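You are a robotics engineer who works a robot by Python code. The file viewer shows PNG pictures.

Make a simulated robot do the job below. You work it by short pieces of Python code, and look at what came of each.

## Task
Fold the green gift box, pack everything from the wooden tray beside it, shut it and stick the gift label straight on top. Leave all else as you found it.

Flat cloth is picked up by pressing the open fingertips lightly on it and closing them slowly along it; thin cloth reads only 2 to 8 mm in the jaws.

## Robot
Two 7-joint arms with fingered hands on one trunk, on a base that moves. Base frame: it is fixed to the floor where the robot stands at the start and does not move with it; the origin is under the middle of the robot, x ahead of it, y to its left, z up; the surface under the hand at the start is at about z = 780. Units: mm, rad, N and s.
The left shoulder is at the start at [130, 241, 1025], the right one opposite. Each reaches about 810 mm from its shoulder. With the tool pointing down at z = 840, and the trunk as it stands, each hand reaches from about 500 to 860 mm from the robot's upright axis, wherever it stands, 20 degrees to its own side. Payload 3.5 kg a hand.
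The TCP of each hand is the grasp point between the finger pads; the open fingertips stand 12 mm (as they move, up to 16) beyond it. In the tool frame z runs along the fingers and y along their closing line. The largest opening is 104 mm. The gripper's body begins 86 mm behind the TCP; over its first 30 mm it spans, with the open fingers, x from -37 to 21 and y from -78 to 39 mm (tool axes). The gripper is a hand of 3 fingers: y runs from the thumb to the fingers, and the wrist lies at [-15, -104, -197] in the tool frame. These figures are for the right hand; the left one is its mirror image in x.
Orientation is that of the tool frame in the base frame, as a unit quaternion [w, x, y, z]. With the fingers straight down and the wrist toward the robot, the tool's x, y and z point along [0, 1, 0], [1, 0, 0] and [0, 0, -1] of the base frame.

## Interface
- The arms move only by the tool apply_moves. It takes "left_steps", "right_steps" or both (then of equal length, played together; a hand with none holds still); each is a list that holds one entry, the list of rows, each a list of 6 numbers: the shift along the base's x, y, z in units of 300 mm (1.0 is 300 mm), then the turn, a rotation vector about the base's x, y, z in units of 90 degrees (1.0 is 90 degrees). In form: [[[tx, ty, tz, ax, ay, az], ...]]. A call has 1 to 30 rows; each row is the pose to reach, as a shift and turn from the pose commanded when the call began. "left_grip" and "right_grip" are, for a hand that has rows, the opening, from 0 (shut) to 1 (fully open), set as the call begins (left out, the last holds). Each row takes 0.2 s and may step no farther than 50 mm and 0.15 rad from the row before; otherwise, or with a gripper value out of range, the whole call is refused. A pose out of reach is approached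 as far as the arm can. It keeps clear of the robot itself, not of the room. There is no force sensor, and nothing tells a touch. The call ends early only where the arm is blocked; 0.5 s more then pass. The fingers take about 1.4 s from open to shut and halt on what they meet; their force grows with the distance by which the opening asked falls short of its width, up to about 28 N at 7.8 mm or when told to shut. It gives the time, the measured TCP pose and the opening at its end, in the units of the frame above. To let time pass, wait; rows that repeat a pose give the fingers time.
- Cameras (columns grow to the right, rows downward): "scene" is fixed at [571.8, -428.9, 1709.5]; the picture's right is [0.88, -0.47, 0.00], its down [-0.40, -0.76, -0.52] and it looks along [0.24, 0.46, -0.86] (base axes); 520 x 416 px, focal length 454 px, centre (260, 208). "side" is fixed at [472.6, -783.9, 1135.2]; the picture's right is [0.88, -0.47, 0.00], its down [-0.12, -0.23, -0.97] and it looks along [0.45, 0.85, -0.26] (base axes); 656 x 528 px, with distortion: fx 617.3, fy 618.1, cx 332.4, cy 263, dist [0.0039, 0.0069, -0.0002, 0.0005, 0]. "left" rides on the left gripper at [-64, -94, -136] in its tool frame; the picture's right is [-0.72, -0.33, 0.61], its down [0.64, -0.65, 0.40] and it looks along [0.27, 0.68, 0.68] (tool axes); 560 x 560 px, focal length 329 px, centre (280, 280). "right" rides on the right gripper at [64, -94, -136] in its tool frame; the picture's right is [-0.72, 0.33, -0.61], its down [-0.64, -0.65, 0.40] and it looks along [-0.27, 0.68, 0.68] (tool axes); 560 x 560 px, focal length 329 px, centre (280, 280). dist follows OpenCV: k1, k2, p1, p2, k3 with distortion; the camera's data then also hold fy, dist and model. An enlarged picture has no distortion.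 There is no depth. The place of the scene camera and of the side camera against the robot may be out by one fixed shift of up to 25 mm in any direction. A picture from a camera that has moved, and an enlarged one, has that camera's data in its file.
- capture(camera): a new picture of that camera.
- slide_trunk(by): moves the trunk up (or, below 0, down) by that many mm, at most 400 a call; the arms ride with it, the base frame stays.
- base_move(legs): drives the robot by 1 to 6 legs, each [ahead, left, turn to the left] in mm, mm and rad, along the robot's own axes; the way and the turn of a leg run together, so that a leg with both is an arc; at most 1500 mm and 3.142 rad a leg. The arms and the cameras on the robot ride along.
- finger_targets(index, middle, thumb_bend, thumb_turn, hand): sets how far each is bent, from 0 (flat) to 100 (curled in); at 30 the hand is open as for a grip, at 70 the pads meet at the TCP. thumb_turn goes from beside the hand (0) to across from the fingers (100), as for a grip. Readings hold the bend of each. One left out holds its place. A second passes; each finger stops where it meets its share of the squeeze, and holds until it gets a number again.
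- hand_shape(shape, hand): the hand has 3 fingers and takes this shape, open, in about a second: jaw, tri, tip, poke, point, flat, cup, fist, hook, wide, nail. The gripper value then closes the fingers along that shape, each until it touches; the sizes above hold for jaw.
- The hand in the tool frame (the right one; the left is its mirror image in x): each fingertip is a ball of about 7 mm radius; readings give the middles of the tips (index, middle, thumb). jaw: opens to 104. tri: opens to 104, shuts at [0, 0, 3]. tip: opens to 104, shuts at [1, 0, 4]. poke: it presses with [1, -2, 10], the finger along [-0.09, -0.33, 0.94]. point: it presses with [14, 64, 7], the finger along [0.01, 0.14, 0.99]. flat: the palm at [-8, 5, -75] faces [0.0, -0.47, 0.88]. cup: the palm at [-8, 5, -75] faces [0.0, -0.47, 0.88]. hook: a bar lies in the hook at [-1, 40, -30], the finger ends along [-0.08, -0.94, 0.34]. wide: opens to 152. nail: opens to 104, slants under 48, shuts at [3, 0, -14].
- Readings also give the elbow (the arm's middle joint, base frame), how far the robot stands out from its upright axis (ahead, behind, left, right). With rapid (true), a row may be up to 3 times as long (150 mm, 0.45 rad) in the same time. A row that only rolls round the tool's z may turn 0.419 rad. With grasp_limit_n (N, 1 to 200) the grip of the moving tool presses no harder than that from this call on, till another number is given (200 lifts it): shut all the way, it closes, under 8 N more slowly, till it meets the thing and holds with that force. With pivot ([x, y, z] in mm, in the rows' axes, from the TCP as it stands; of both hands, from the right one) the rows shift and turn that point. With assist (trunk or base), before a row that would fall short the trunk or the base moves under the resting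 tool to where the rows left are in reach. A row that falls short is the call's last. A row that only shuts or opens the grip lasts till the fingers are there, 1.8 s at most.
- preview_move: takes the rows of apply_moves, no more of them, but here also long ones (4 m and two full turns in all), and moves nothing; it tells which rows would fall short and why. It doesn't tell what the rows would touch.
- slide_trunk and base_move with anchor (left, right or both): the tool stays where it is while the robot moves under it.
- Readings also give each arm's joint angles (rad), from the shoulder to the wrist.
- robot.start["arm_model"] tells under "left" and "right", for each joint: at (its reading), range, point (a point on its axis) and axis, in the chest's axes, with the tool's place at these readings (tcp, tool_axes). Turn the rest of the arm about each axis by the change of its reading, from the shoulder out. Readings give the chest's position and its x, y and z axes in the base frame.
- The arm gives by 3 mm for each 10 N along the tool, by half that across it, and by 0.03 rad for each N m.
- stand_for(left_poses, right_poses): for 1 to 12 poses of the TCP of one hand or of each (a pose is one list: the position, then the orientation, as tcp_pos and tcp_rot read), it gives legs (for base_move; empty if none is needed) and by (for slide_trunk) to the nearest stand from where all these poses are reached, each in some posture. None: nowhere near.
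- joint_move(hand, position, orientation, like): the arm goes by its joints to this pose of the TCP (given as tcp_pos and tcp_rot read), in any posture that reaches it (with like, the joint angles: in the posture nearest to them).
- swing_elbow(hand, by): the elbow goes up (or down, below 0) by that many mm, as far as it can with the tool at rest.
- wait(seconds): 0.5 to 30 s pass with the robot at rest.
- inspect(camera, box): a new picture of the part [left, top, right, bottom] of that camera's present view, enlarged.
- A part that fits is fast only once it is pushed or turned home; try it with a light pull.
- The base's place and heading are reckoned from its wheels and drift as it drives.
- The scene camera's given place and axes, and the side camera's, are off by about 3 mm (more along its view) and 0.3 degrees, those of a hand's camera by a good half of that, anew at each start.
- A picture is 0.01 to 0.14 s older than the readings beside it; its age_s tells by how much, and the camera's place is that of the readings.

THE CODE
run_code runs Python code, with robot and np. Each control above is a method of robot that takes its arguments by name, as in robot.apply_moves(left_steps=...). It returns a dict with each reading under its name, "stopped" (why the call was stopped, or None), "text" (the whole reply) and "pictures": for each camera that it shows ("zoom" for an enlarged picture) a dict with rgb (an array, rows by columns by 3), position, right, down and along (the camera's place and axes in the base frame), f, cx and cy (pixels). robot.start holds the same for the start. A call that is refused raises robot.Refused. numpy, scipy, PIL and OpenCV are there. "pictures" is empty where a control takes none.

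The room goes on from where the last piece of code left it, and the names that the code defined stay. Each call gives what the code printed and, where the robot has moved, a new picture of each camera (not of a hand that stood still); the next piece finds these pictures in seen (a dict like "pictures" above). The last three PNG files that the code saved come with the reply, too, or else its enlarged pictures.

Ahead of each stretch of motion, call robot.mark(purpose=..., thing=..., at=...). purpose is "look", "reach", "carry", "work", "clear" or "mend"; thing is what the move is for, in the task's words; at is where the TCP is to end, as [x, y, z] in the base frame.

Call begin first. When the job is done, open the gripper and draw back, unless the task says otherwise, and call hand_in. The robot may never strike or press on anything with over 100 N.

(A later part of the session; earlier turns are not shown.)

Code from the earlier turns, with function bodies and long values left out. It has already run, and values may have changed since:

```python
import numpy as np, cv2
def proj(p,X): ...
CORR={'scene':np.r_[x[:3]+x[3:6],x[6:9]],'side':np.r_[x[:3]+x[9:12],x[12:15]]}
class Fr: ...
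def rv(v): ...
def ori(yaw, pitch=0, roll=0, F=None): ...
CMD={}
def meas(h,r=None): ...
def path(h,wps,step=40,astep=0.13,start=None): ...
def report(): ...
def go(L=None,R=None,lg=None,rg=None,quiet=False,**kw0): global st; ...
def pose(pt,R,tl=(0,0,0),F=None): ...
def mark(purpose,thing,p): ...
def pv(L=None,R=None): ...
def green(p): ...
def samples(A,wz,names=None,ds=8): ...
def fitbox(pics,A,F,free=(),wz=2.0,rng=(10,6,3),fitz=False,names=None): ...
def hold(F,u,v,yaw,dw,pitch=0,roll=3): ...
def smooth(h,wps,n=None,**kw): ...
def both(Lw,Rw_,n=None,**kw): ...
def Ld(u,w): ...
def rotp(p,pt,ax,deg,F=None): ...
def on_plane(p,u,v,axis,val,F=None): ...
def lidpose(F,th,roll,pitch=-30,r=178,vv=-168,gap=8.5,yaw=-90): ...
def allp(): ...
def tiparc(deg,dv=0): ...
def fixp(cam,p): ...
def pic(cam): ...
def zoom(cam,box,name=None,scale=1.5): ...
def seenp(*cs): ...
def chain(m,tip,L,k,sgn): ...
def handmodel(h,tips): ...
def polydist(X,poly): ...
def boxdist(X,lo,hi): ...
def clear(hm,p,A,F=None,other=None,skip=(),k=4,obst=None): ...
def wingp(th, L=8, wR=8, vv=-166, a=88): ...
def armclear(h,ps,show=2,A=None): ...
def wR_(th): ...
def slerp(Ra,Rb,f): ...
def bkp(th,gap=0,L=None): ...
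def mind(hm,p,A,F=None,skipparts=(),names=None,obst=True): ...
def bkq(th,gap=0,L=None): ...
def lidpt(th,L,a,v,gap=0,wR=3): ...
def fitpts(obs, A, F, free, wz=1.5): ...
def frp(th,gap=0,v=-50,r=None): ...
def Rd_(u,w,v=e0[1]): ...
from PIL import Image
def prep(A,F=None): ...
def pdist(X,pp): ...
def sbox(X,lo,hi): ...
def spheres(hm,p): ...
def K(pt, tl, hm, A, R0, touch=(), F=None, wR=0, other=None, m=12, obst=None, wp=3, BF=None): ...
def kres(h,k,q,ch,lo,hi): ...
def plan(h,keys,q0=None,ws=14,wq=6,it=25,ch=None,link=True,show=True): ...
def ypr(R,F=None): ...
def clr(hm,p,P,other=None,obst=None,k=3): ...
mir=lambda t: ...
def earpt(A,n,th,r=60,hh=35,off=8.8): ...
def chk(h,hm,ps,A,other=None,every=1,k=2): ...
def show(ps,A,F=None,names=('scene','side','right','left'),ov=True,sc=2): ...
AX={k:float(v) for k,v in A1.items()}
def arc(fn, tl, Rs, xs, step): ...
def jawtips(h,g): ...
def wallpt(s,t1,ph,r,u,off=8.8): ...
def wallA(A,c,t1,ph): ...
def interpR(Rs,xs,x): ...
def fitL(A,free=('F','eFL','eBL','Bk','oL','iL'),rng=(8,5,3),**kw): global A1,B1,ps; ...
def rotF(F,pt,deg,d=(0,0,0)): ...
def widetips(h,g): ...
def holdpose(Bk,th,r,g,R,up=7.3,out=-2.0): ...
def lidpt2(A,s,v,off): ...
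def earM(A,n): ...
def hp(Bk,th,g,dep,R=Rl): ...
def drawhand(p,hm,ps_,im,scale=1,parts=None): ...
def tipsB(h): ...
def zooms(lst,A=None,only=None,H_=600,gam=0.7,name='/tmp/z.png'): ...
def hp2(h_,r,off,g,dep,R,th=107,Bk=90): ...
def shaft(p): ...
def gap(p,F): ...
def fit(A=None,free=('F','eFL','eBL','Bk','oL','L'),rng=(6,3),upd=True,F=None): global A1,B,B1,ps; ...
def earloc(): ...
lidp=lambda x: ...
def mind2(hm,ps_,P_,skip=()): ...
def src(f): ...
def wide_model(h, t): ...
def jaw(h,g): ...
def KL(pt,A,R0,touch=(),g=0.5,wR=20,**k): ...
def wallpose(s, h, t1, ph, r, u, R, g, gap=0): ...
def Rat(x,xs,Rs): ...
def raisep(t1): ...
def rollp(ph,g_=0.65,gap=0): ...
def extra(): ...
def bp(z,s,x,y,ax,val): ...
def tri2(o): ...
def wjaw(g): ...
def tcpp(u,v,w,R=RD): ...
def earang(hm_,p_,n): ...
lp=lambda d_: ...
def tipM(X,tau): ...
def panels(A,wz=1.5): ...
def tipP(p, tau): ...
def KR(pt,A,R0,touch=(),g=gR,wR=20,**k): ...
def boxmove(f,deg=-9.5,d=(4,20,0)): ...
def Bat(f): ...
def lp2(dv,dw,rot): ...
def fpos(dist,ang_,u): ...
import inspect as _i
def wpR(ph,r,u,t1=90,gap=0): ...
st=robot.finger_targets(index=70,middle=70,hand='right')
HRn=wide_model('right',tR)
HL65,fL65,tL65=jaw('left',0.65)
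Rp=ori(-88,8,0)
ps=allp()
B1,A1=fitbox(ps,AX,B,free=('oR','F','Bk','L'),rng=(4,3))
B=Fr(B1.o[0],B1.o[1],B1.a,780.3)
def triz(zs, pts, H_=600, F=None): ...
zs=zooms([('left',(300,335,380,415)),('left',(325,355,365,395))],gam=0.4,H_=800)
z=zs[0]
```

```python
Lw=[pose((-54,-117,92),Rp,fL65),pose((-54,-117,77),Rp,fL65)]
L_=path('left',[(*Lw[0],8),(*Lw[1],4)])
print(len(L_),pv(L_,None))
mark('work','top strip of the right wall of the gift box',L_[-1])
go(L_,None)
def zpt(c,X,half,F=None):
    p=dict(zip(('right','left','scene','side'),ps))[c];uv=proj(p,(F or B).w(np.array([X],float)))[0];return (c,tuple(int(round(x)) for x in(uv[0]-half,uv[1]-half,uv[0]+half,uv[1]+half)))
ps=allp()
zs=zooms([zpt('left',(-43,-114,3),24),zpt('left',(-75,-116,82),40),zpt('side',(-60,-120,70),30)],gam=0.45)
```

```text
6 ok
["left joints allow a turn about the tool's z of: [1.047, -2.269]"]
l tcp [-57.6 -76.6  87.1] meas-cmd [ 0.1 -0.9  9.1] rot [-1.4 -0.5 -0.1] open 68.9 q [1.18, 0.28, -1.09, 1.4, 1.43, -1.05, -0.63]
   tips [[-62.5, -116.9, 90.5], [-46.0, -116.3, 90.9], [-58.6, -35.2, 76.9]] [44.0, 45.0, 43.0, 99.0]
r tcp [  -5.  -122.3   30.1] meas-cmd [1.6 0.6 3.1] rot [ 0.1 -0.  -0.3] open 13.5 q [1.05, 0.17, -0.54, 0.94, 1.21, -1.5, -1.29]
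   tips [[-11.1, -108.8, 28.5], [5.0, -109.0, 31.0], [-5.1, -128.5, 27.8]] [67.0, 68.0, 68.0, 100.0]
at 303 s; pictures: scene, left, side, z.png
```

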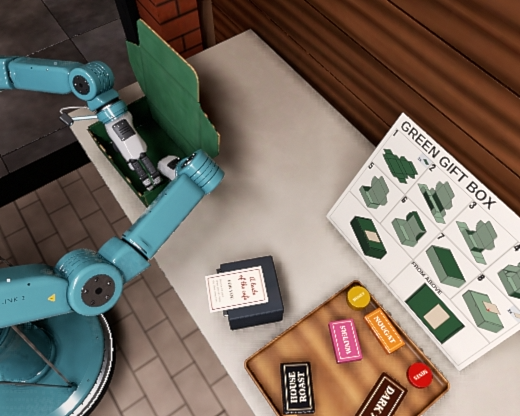

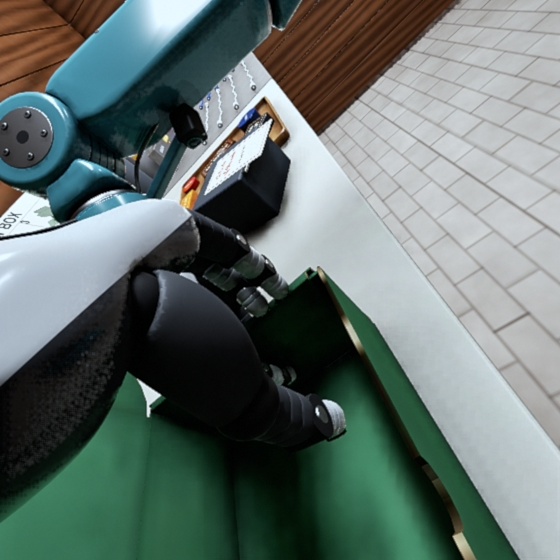

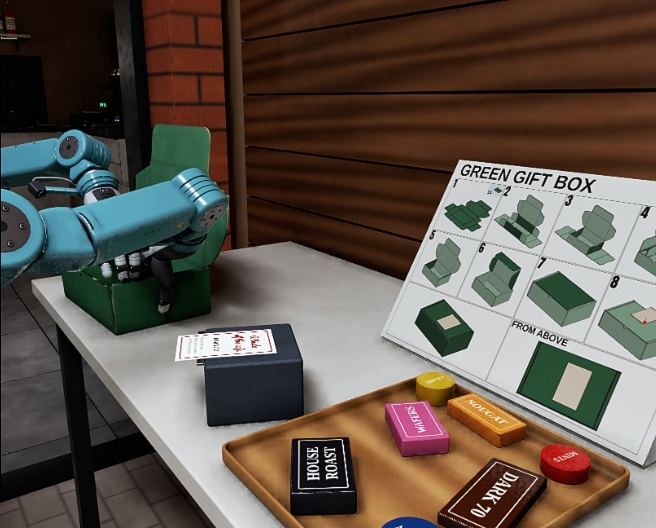

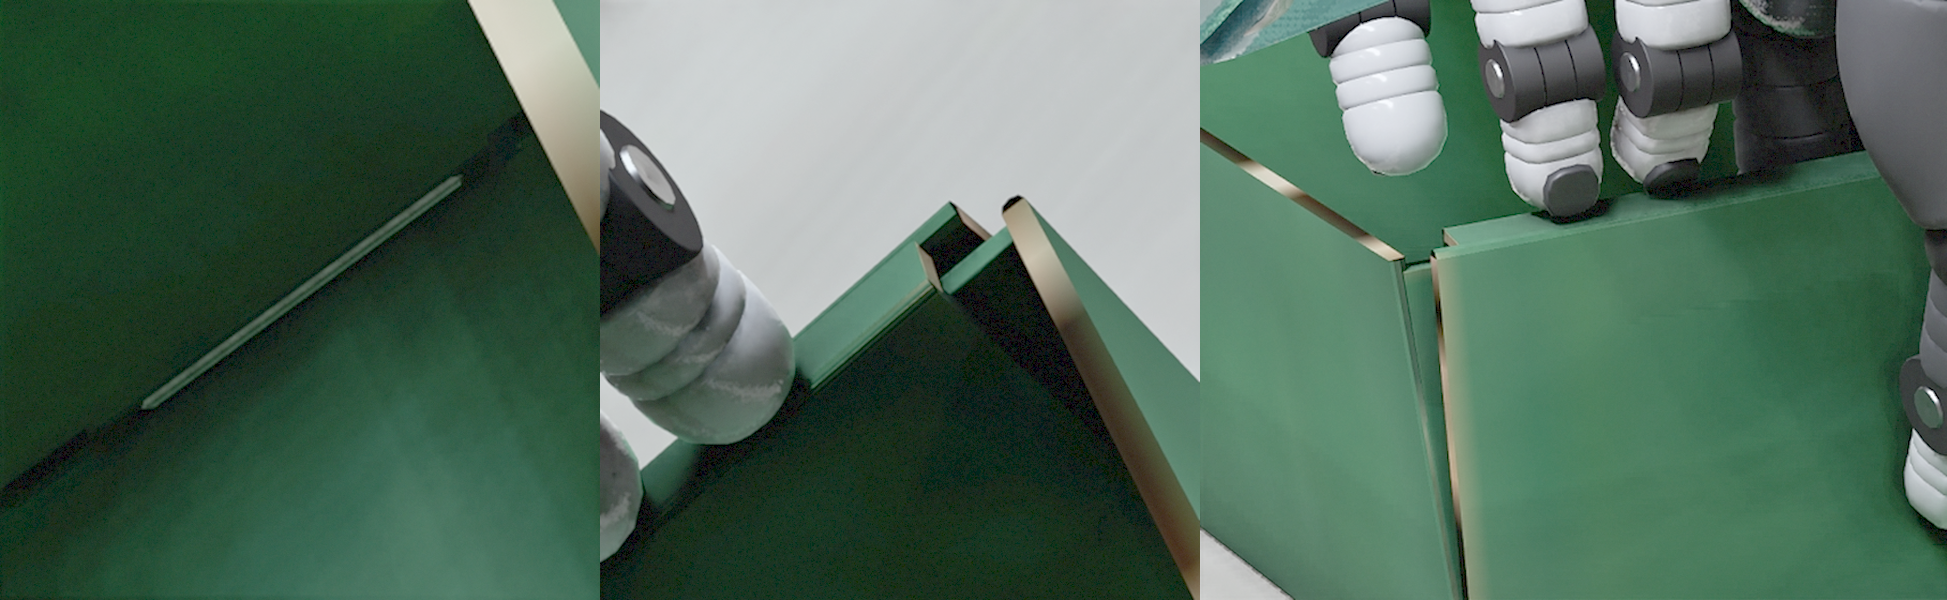

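```python
L_=path('left',[(*pose((-54,-117,72.5),Rp,fL65),2)])
R_=[CMD['right']]*len(L_)
print(len(L_),pv(L_,R_))
mark('work','top strip of the right wall of the gift box',L_[-1])
go(L_,R_,rg=0,grasp_limit_n=7)
ps=allp()
zs=zooms([zpt('left',(-43,-114,3),24),zpt('left',(-75,-116,82),40),zpt('side',(-60,-120,70),30)],gam=0.45)
```

```text
3 ok
["left joints allow a turn about the tool's z of: [1.047, -3.142]", "right joints allow a turn about the tool's z of: [2.094, -0.349]"]
l tcp [-56.1 -76.7  86.9] meas-cmd [ 1.6 -1.  13.4] rot [-2.  -0.6 -0.2] open 69.8 q [1.17, 0.28, -1.09, 1.39, 1.44, -1.04, -0.65]
   tips [[-61.1, -117.0, 90.7], [-43.7, -119.5, 90.5], [-57.0, -35.4, 76.3]] [44.0, 43.0, 43.0, 99.0]
r tcp [  -5.7 -123.8   29.1] meas-cmd [ 0.9 -0.8  2.1] rot [ 0.  -0.1 -0.4] open 13.7 q [1.05, 0.17, -0.54, 0.94, 1.2, -1.5, -1.29]
   tips [[-11.8, -110.3, 27.4], [5.7, -111.2, 28.5], [-5.0, -131.5, 27.1]] [66.0, 67.0, 66.0, 100.0]
at 304 s; pictures: scene, side, z.png
```

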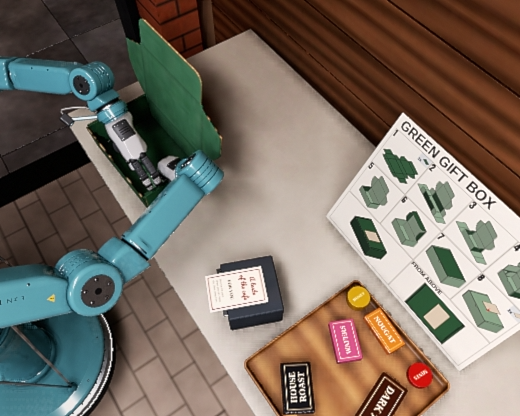

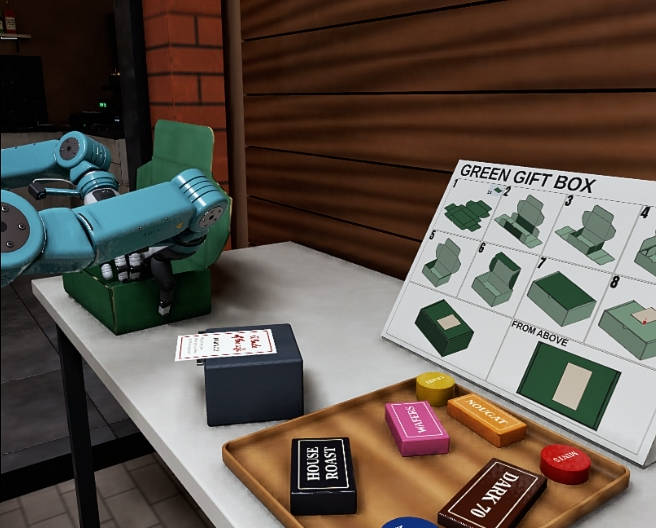

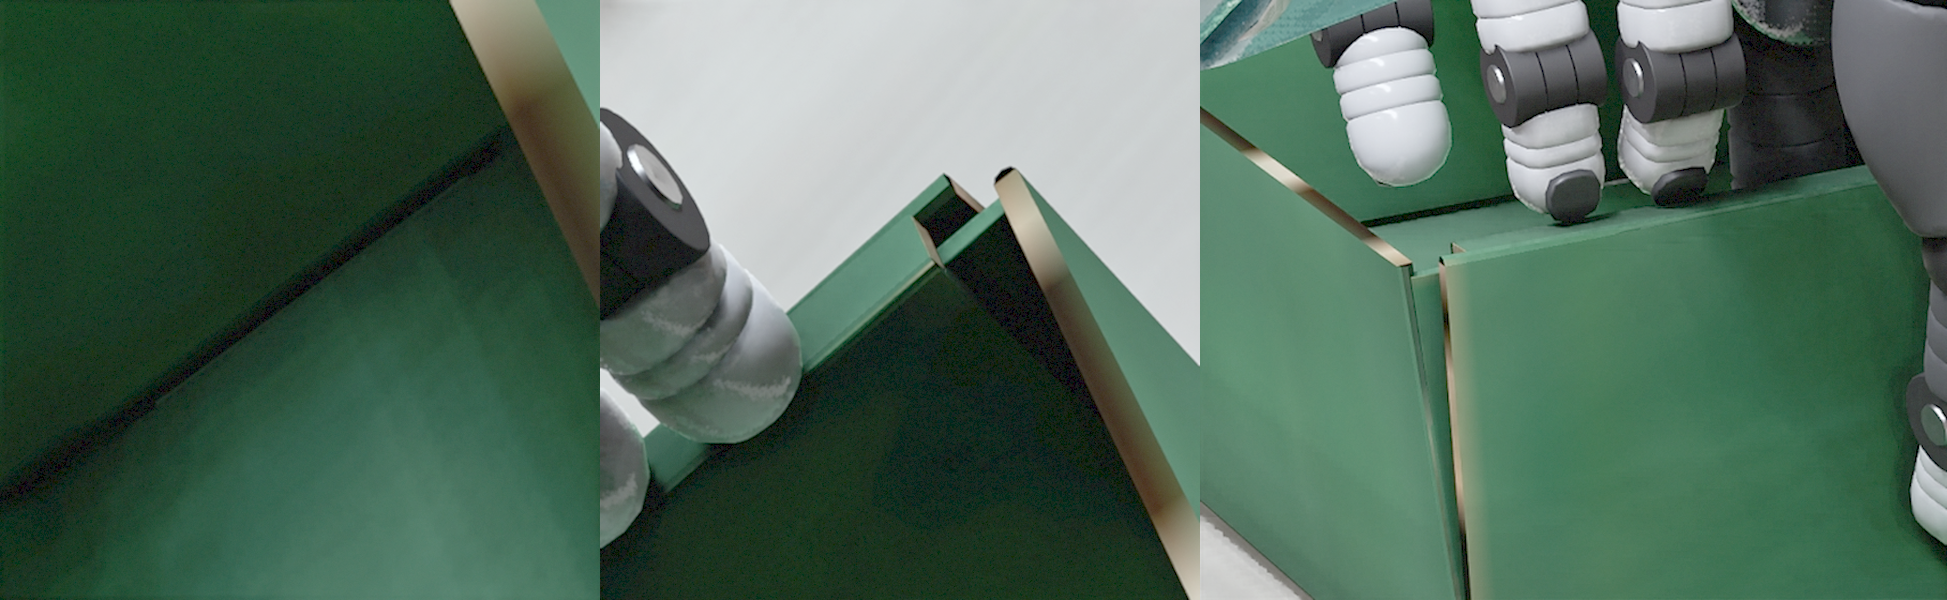

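```python
Lw=[pose((-54,-117,100),Rp,fL65),pose((-50,-70,125),Rp,fL65),pose((-40,60,135),ori(-88,4,0)),pose((-30,170,130),ori(-88,0,0))]
L_=path('left',[(*pose((-54,-117,90),Rp,fL65),9)])
L_+=smooth('left',Lw,step=35,start=L_[-1])
print(len(L_),pv(L_,None))
chk('left',HL65,L_,AX,other=(HRn,[meas('right')]),k=3,every=2)
mark('clear','top strip of the right wall of the gift box',L_[-1])
go(L_,None)
mark('clear','right wall of the gift box',CMD['right'])
go(None,[pose(B.l(CMD['right'][0])+np.array([0,-1,3]),CMD['right'][1])],rg=0.35,grasp_limit_n=200)
ps=allp()
zs=zooms([zpt('left',(-43,-114,3),22),zpt('left',(43,-114,3),22),zpt('right',(-43,126,3),22)],gam=0.45)
```

```text
11 ok
  l 0 [-58. -76.  82.] iR/mid3:-6 eFR/idx3:-1 oR/mid3:-0
  l 2 [-57. -65. 105.] other/mid2:6 iR/mid3:17 F/th3:20
  l 4 [-50.  -5. 128.] other/mid2:38 F/th3:40 iR/mid2:77
  l 6 [-41.  59. 134.] iL/th3:39 oL/th3:42 eFL/th3:45
  l 8 [-34. 123. 132.] oL/th3:48 iL/mid3:50 eFL/th3:53
  l 10 [-30. 170. 130.] oL/mid3:32 iL/mid3:33 eFL/idx3:38
["left joints allow a turn about the tool's z of: [2.094, -3.665]"]
l tcp [-28.6 170.  131.6] meas-cmd [ 1.4 -0.   1.6] rot [ 0.   0.2 -0. ] open 69.2 q [1.23, 0.76, -0.93, 1.48, 1.68, -1.39, -0.9]
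   tips [[-33.2, 129.6, 128.4], [-16.9, 129.4, 127.4], [-30.0, 212.5, 128.3]] [44.0, 44.0, 43.0, 99.0]
r tcp [  -4.5 -121.4   28.4] meas-cmd [2.1 1.6 1.4] rot [ 0.3 -0.1 -0.2] open 13.8 q [1.05, 0.17, -0.54, 0.94, 1.21, -1.5, -1.29]
   tips [[-10.3, -107.2, 25.2], [6.7, -108.5, 27.1], [-4.5, -129.9, 26.4]] [65.0, 66.0, 66.0, 100.0]
["right joints allow a turn about the tool's z of: [3.316, -0.349]"]
l tcp [-28.3 170.  131.3] meas-cmd [1.7 0.  1.3] rot [ 0.   0.2 -0. ] open 69.2 q [1.22, 0.76, -0.93, 1.48, 1.68, -1.39, -0.9]
   tips [[-33.0, 129.7, 128.1], [-16.7, 129.4, 127.1], [-29.8, 212.5, 128.0]] [44.0, 44.0, 43.0, 99.0]
r tcp [  -6.4 -124.8   30.3] meas-cmd [ 0.2 -0.8  0.3] rot [ 0.   0.1 -0.2] open 51.5 q [1.04, 0.18, -0.54, 0.96, 1.21, -1.51, -1.28]
   tips [[-12.5, -91.0, 29.5], [4.3, -90.7, 29.1], [-6.6, -158.4, 25.0]] [49.0, 49.0, 51.0, 100.0]
at 309 s; pictures: scene, right, left, side, z.png
```

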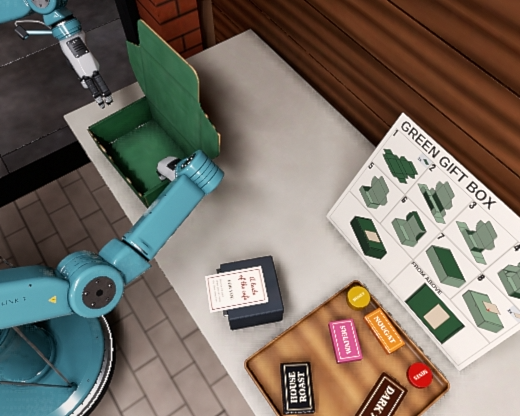

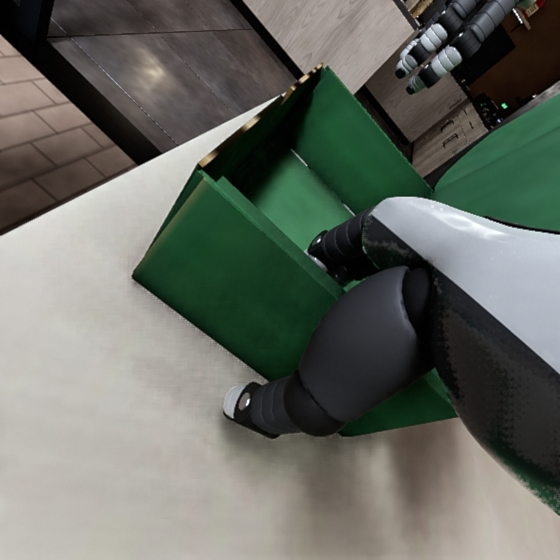

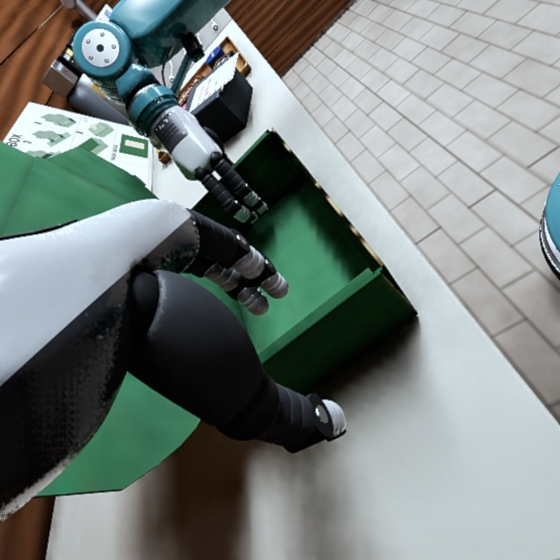

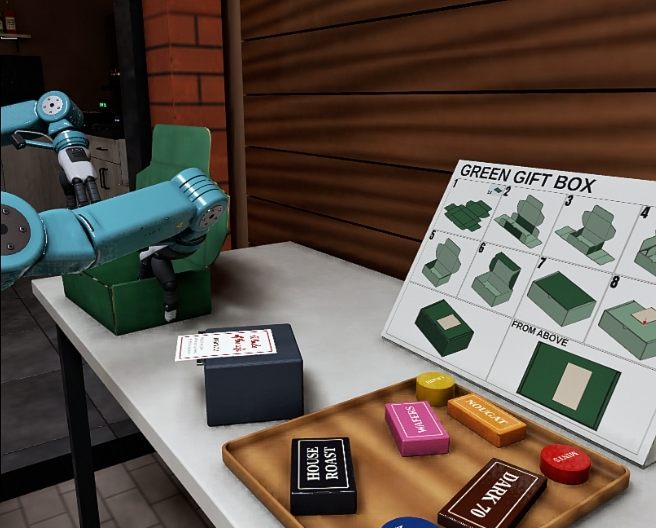

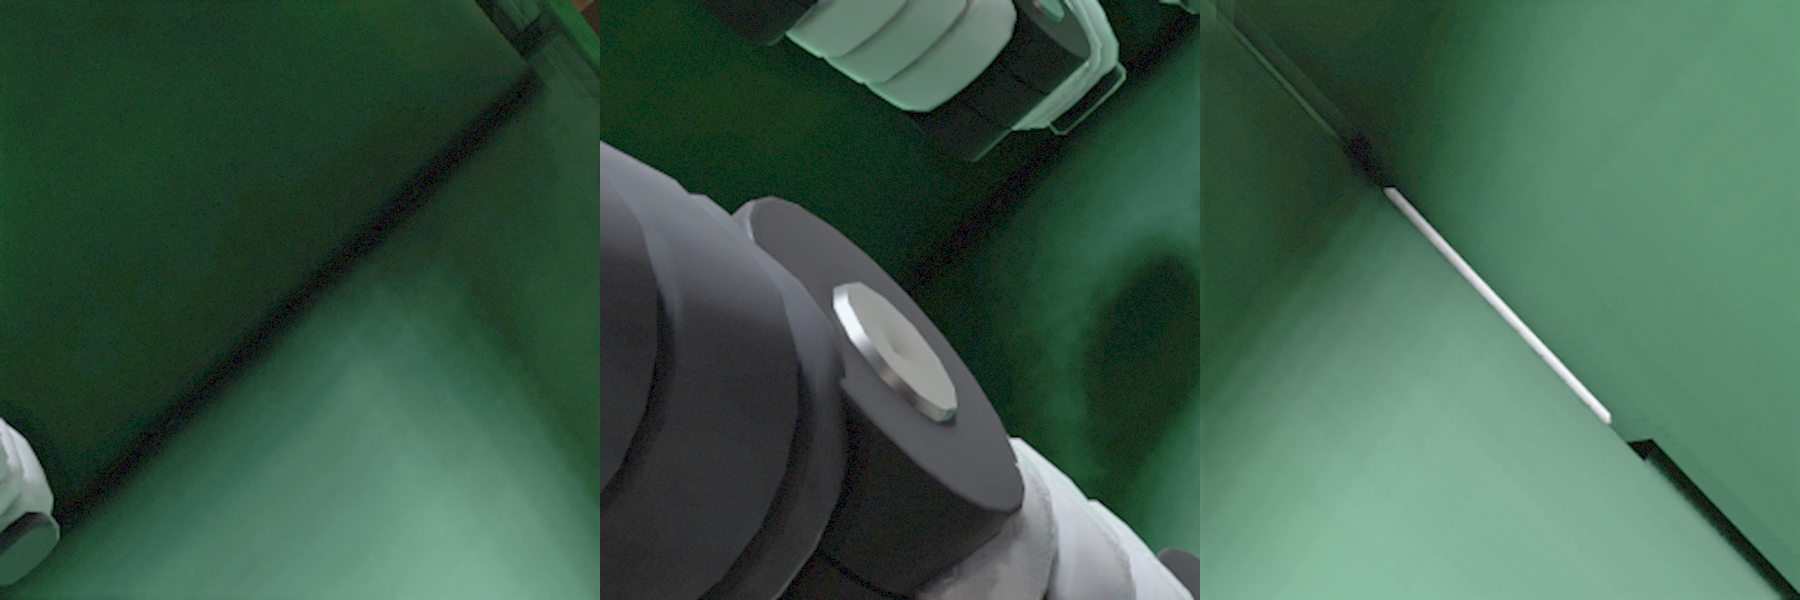

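```python
B1,A1=fitbox(ps,{**AX,'sR':88,'iR':92},B,free=('oR','oL','F','Bk','L'),rng=(4,3))
zs=zooms([('right',(280,135,370,225)),('left',(345,245,405,305)),('right',(185,150,245,210))],gam=0.5,H_=650)
zs2=zooms([('right',(290,145,310,165)),('right',(335,195,360,220)),('left',(262,180,302,220))],gam=0.4,H_=600,name='/tmp/z2.png')
```

```text
n [242, 240, 314, 390] med 0.96 in T [-90.7  40.5  -0. ] 3.78 {'oR': np.float64(89.1), 'oL': np.float64(85.2), 'F': np.float64(87.4), 'Bk': np.float64(91.3), 'L': np.float64(-8.3)}
at 309 s; pictures: z.png, z2.png
```

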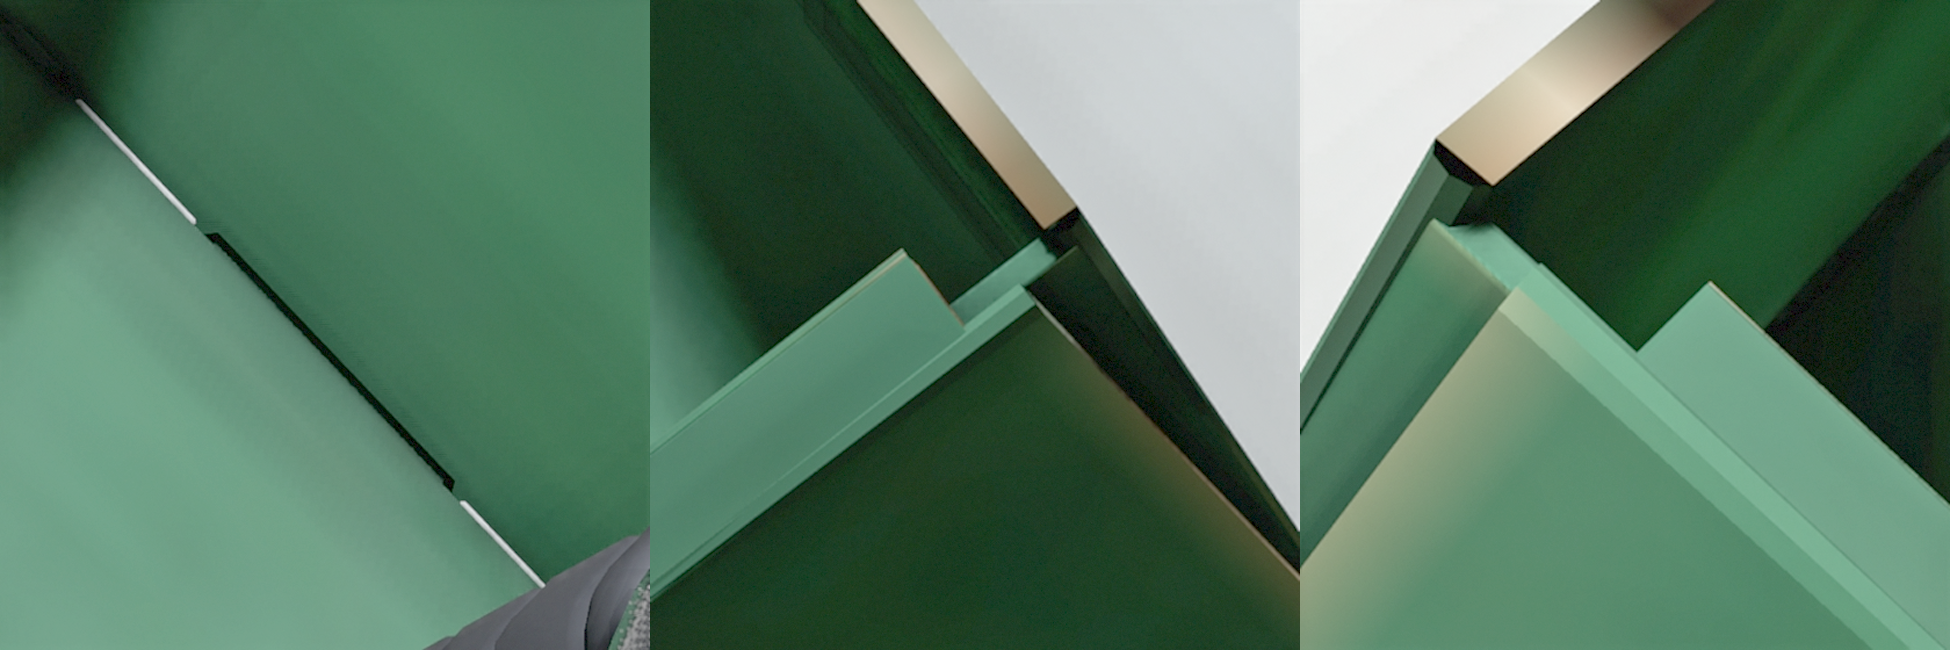

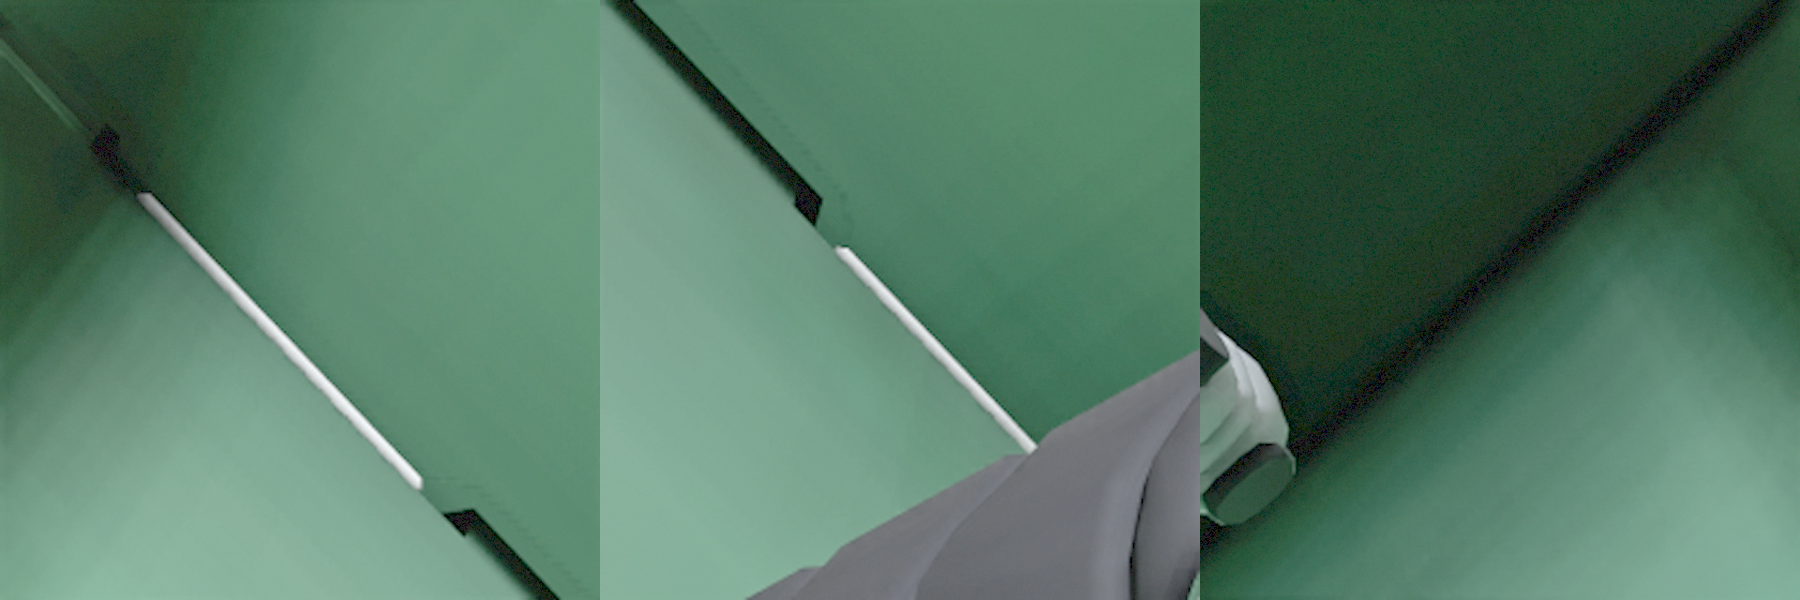

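```python
B=Fr(B1.o[0],B1.o[1],B1.a,780.3);AX.update(sR=88,iR=92,F=87.4,Bk=91,L=-8);report()
zs=zooms([('left',(355,250,405,300)),('right',(305,50,345,90)),zpt('scene',(-78,122,83),12),zpt('side',(-78,122,83),15)],gam=0.5,H_=450)
```

```text
l tcp [-28.6 166.6 131.3] meas-cmd [1.7 0.  1.3] rot [ 0.   0.2 -0. ] open 69.2 q [1.22, 0.76, -0.93, 1.48, 1.68, -1.39, -0.9]
   tips [[-33.2, 126.2, 128.1], [-16.9, 126.0, 127.1], [-30.1, 209.0, 128.0]] [44.0, 44.0, 43.0, 99.0]
r tcp [  -6.3 -128.3   30.3] meas-cmd [ 0.2 -0.8  0.3] rot [ 0.   0.1 -0.2] open 51.5 q [1.04, 0.18, -0.54, 0.96, 1.21, -1.51, -1.28]
   tips [[-12.4, -94.5, 29.5], [4.4, -94.2, 29.1], [-6.4, -161.9, 25.0]] [49.0, 49.0, 51.0, 100.0]
at 309 s; pictures: none, as the robot has not moved
```

View /tmp/z.png

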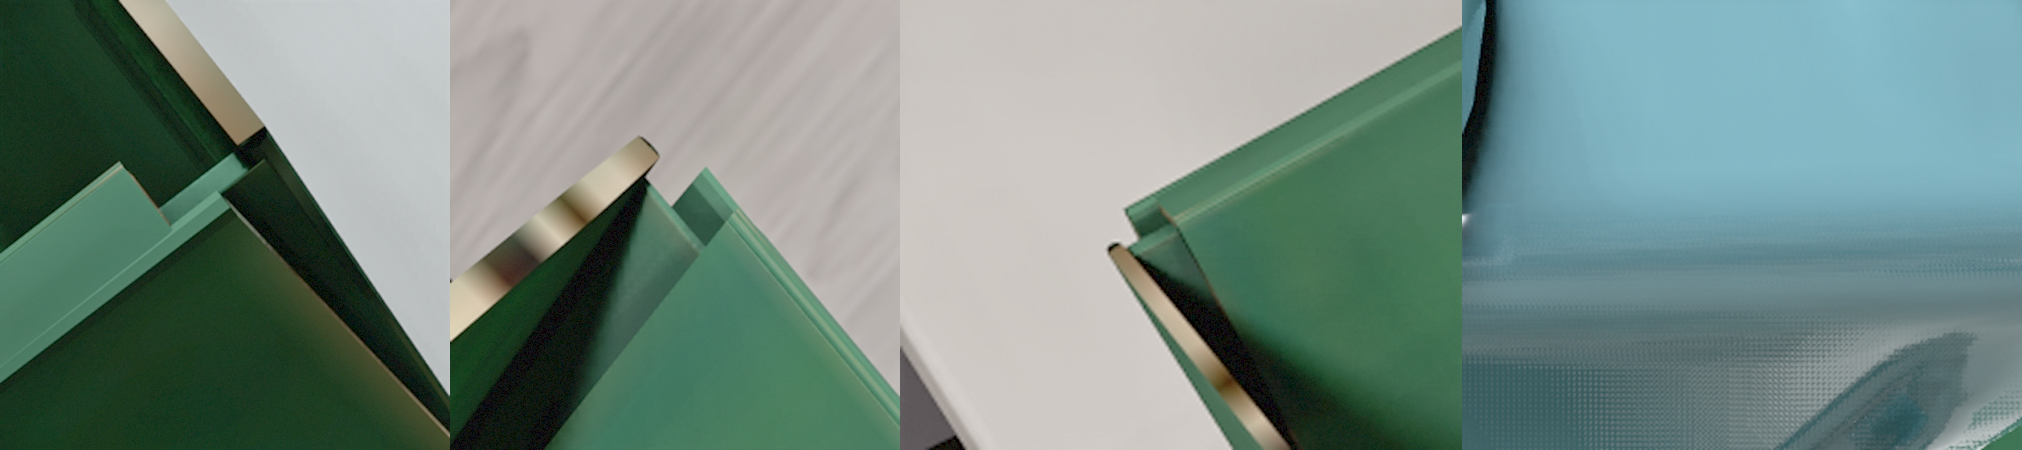

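```python
print('inner top',triz(zs,[(120,162),(735,211),(1173,217),None],450),triz(zs,[(120,162),(735,211),None,None],450))
print('outer top',triz(zs,[(219,193),(706,167),(1127,207),None],450))
print('front corner',triz(zs,[(265,127),(642,136),(1112,243),None],450))
z=zs[0]
for X in [(-78,122,83),(-78,119,83),(-82,129,82)]:
    print(X,[np.round(proj(z,B.w(np.array([X],float)))*450/z['rgb'].shape[0]).tolist() for z in zs[:3]])
```

```text
inner top (array([-78.8, 124.2,  83.4]), [0.4, 0.6, 0.5]) (array([-78.7, 123.6,  83.1]), [0.4, 0.4])
outer top (array([-82.9, 131. ,  82.5]), [0.5, 0.6, 0.4])
front corner (array([-87.9, 127.7,  81. ]), [0.6, 0.5, 0.6])
(-78, 122, 83) [[[99.0, 157.0]], [[284.0, 218.0]], [[289.0, 228.0]]]
(-78, 119, 83) [[[80.0, 131.0]], [[278.0, 224.0]], [[299.0, 241.0]]]
(-82, 129, 82) [[[196.0, 191.0]], [[256.0, 175.0]], [[242.0, 217.0]]]
at 309 s; pictures: none, as the robot has not moved
```

```python
Rp=ori(-90,8,0)
L_=smooth('left',[pose((-8,123.3,106),Rp,fL65),pose((-5,123.3,93),Rp,fL65)],step=14)
L_+=path('left',[(*pose((-5,123.3,76),Rp,fL65),4.5)],start=L_[-1])
print(len(L_),pv(L_,None));chk('left',HL65,L_[:4],AX,k=3)
mark('work','top strip of the left wall of the gift box',L_[-1])
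go(L_,None)
ps=allp()
zs=zooms([('right',(280,130,375,225)),('scene',(85,85,165,165))],gam=0.5,H_=700)
```

```text
9 ok
  l 0 [-26. 166. 125.] iL/mid3:28 oL/mid3:28 eFL/idx3:34
  l 1 [-19. 165. 117.] iL/mid3:22 oL/mid3:22 eFL/idx3:28
  l 2 [-13. 165. 108.] iL/mid3:15 oL/mid3:16 eFL/idx3:23
  l 3 [ -9. 165.  99.] iL/mid3:6 oL/mid3:7 eFL/idx3:16
["left joints allow a turn about the tool's z of: [1.047, -4.014]"]
l tcp [ -4.5 162.1  85.1] meas-cmd [ 3.  -2.5  8.1] rot [-1.4 -0.5 -0.3] open 69.5 q [1.14, 0.69, -0.9, 1.24, 1.8, -1.32, -1.21]
   tips [[-10.8, 122.0, 88.4], [5.8, 120.4, 89.1], [-4.2, 203.5, 74.9]] [44.0, 44.0, 43.0, 99.0]
r tcp [  -8.1 -127.    30.1] meas-cmd [-1.7  0.5  0.1] rot [ 0.   0.1 -0.2] open 51.5 q [1.04, 0.18, -0.54, 0.96, 1.21, -1.51, -1.28]
   tips [[-14.3, -93.2, 29.3], [2.5, -92.9, 28.9], [-8.3, -160.6, 24.8]] [49.0, 49.0, 51.0, 100.0]
at 312 s; pictures: scene, left, side, z.png
```

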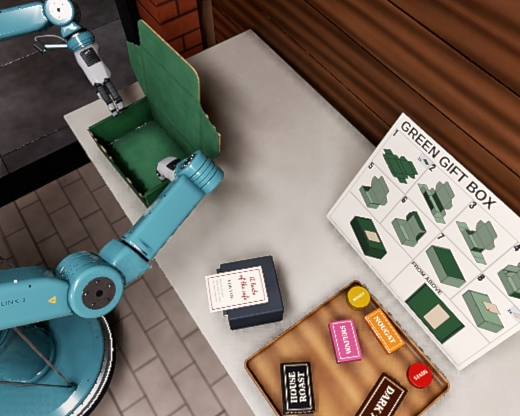

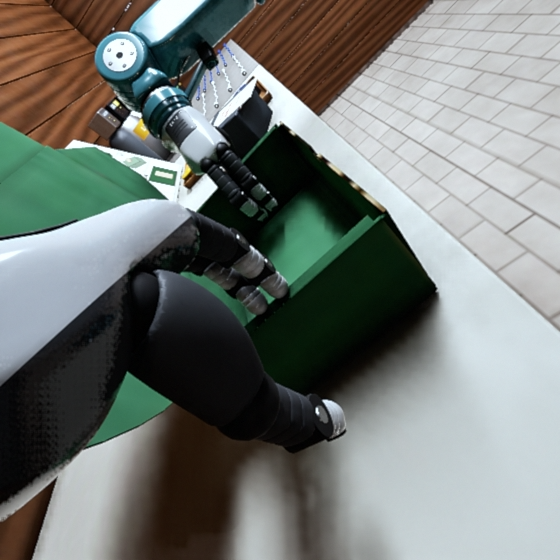

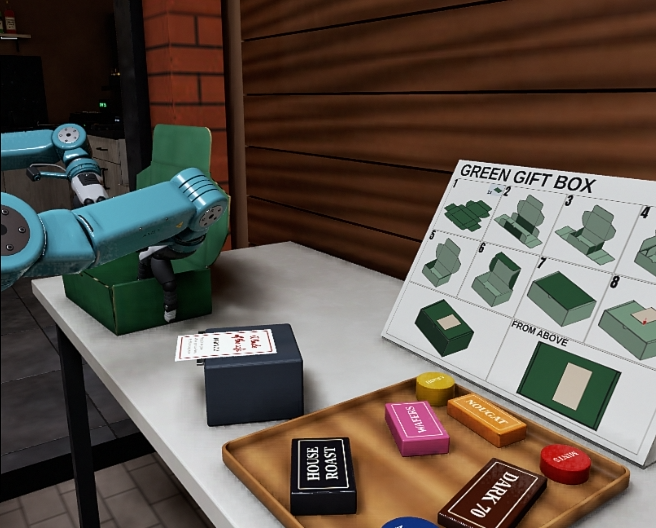

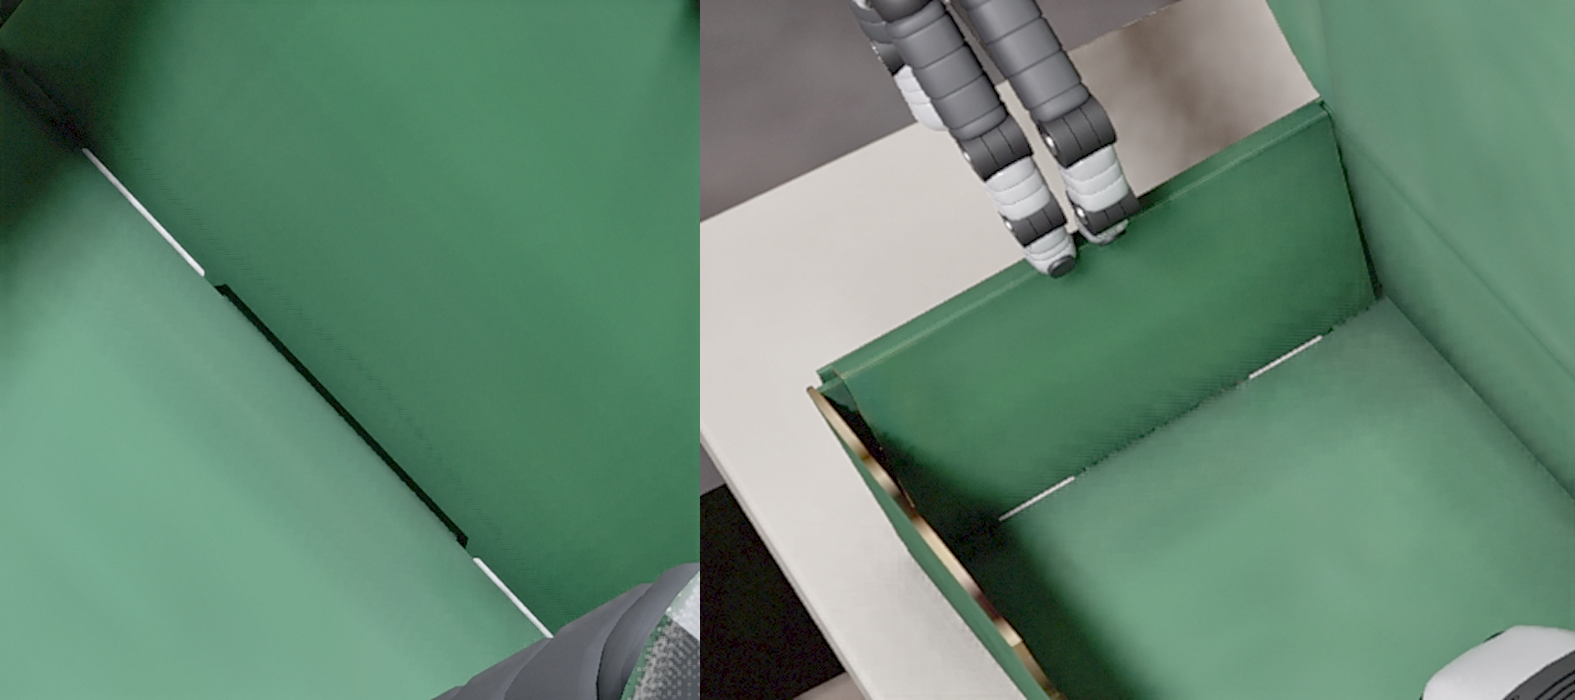

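```python
L_=path('left',[(*pose((-6,125,68),Rp,fL65),3)])
print(len(L_),pv(L_,None))
mark('work','top strip of the left wall of the gift box',L_[-1])
go(L_,None)
ps=allp()
zs=zooms([('right',(280,130,375,225)),('scene',(85,85,165,165))],gam=0.5,H_=700)
```

```text
3 ok
["left joints allow a turn about the tool's z of: [1.047, -4.014]"]
l tcp [ -6.7 164.2  83.7] meas-cmd [ 1.8 -2.2 14.7] rot [-2.3 -0.8 -0.1] open 69.1 q [1.13, 0.69, -0.89, 1.23, 1.82, -1.31, -1.23]
   tips [[-12.9, 122.4, 88.7], [4.3, 122.7, 88.3], [-6.5, 205.4, 72.8]] [44.0, 43.0, 43.0, 99.0]
r tcp [  -8.6 -127.2   30.4] meas-cmd [-2.2  0.3  0.4] rot [ 0.1 -0.  -0.2] open 51.5 q [1.04, 0.18, -0.54, 0.96, 1.21, -1.51, -1.28]
   tips [[-14.8, -93.4, 29.6], [2.0, -93.1, 29.3], [-8.7, -160.8, 25.1]] [49.0, 49.0, 51.0, 100.0]
at 313 s; pictures: scene, side, z.png
```

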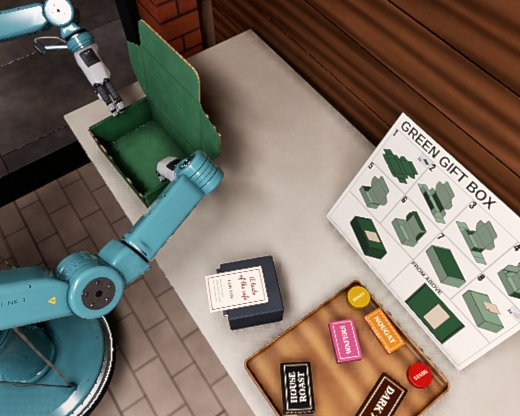

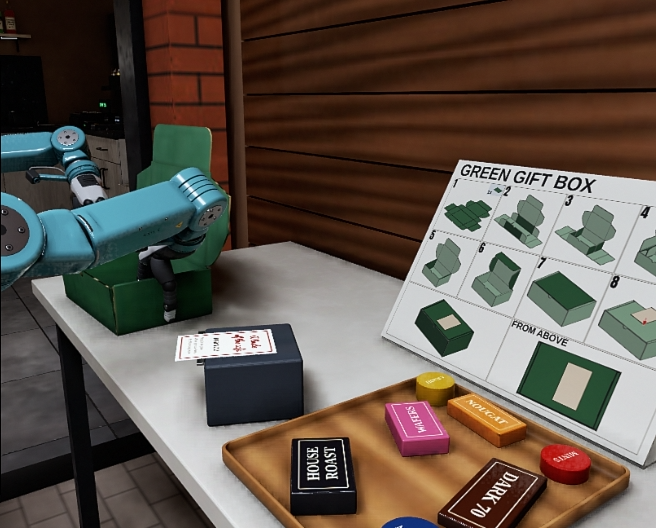

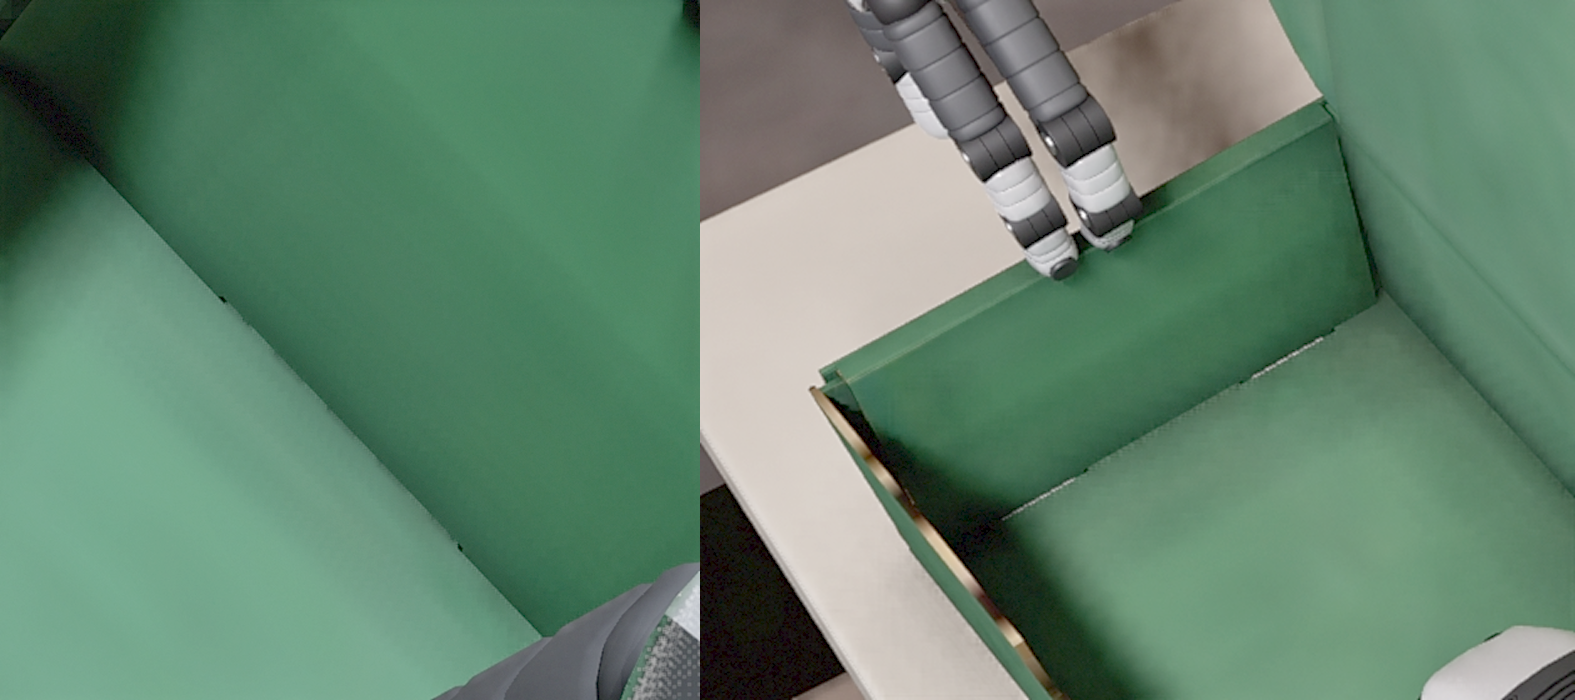

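```python
zt=[zoom('scene',(235,270,455,416)),zoom('side',(210,340,656,528))]
print([z['rgb'].shape for z in zt])
a=cv2.resize(zt[0]['rgb'],None,fx=3,fy=3,interpolation=cv2.INTER_CUBIC);Image.fromarray(a).save('/tmp/t1.png')
a=cv2.resize(zt[1]['rgb'],None,fx=2.5,fy=2.5,interpolation=cv2.INTER_CUBIC);Image.fromarray(a).save('/tmp/t2.png')
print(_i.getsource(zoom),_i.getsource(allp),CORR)
```

```text
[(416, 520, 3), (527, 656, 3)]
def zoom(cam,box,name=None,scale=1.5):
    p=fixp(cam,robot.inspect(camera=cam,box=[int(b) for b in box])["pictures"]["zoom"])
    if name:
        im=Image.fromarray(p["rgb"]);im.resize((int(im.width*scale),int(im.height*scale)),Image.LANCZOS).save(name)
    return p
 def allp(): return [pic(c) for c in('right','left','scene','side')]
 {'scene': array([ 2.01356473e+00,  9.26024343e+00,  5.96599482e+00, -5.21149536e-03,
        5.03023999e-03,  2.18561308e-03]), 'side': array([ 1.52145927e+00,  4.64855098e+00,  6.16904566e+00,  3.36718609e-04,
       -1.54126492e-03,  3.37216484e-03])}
at 313 s; pictures: t1.png, t2.png
```

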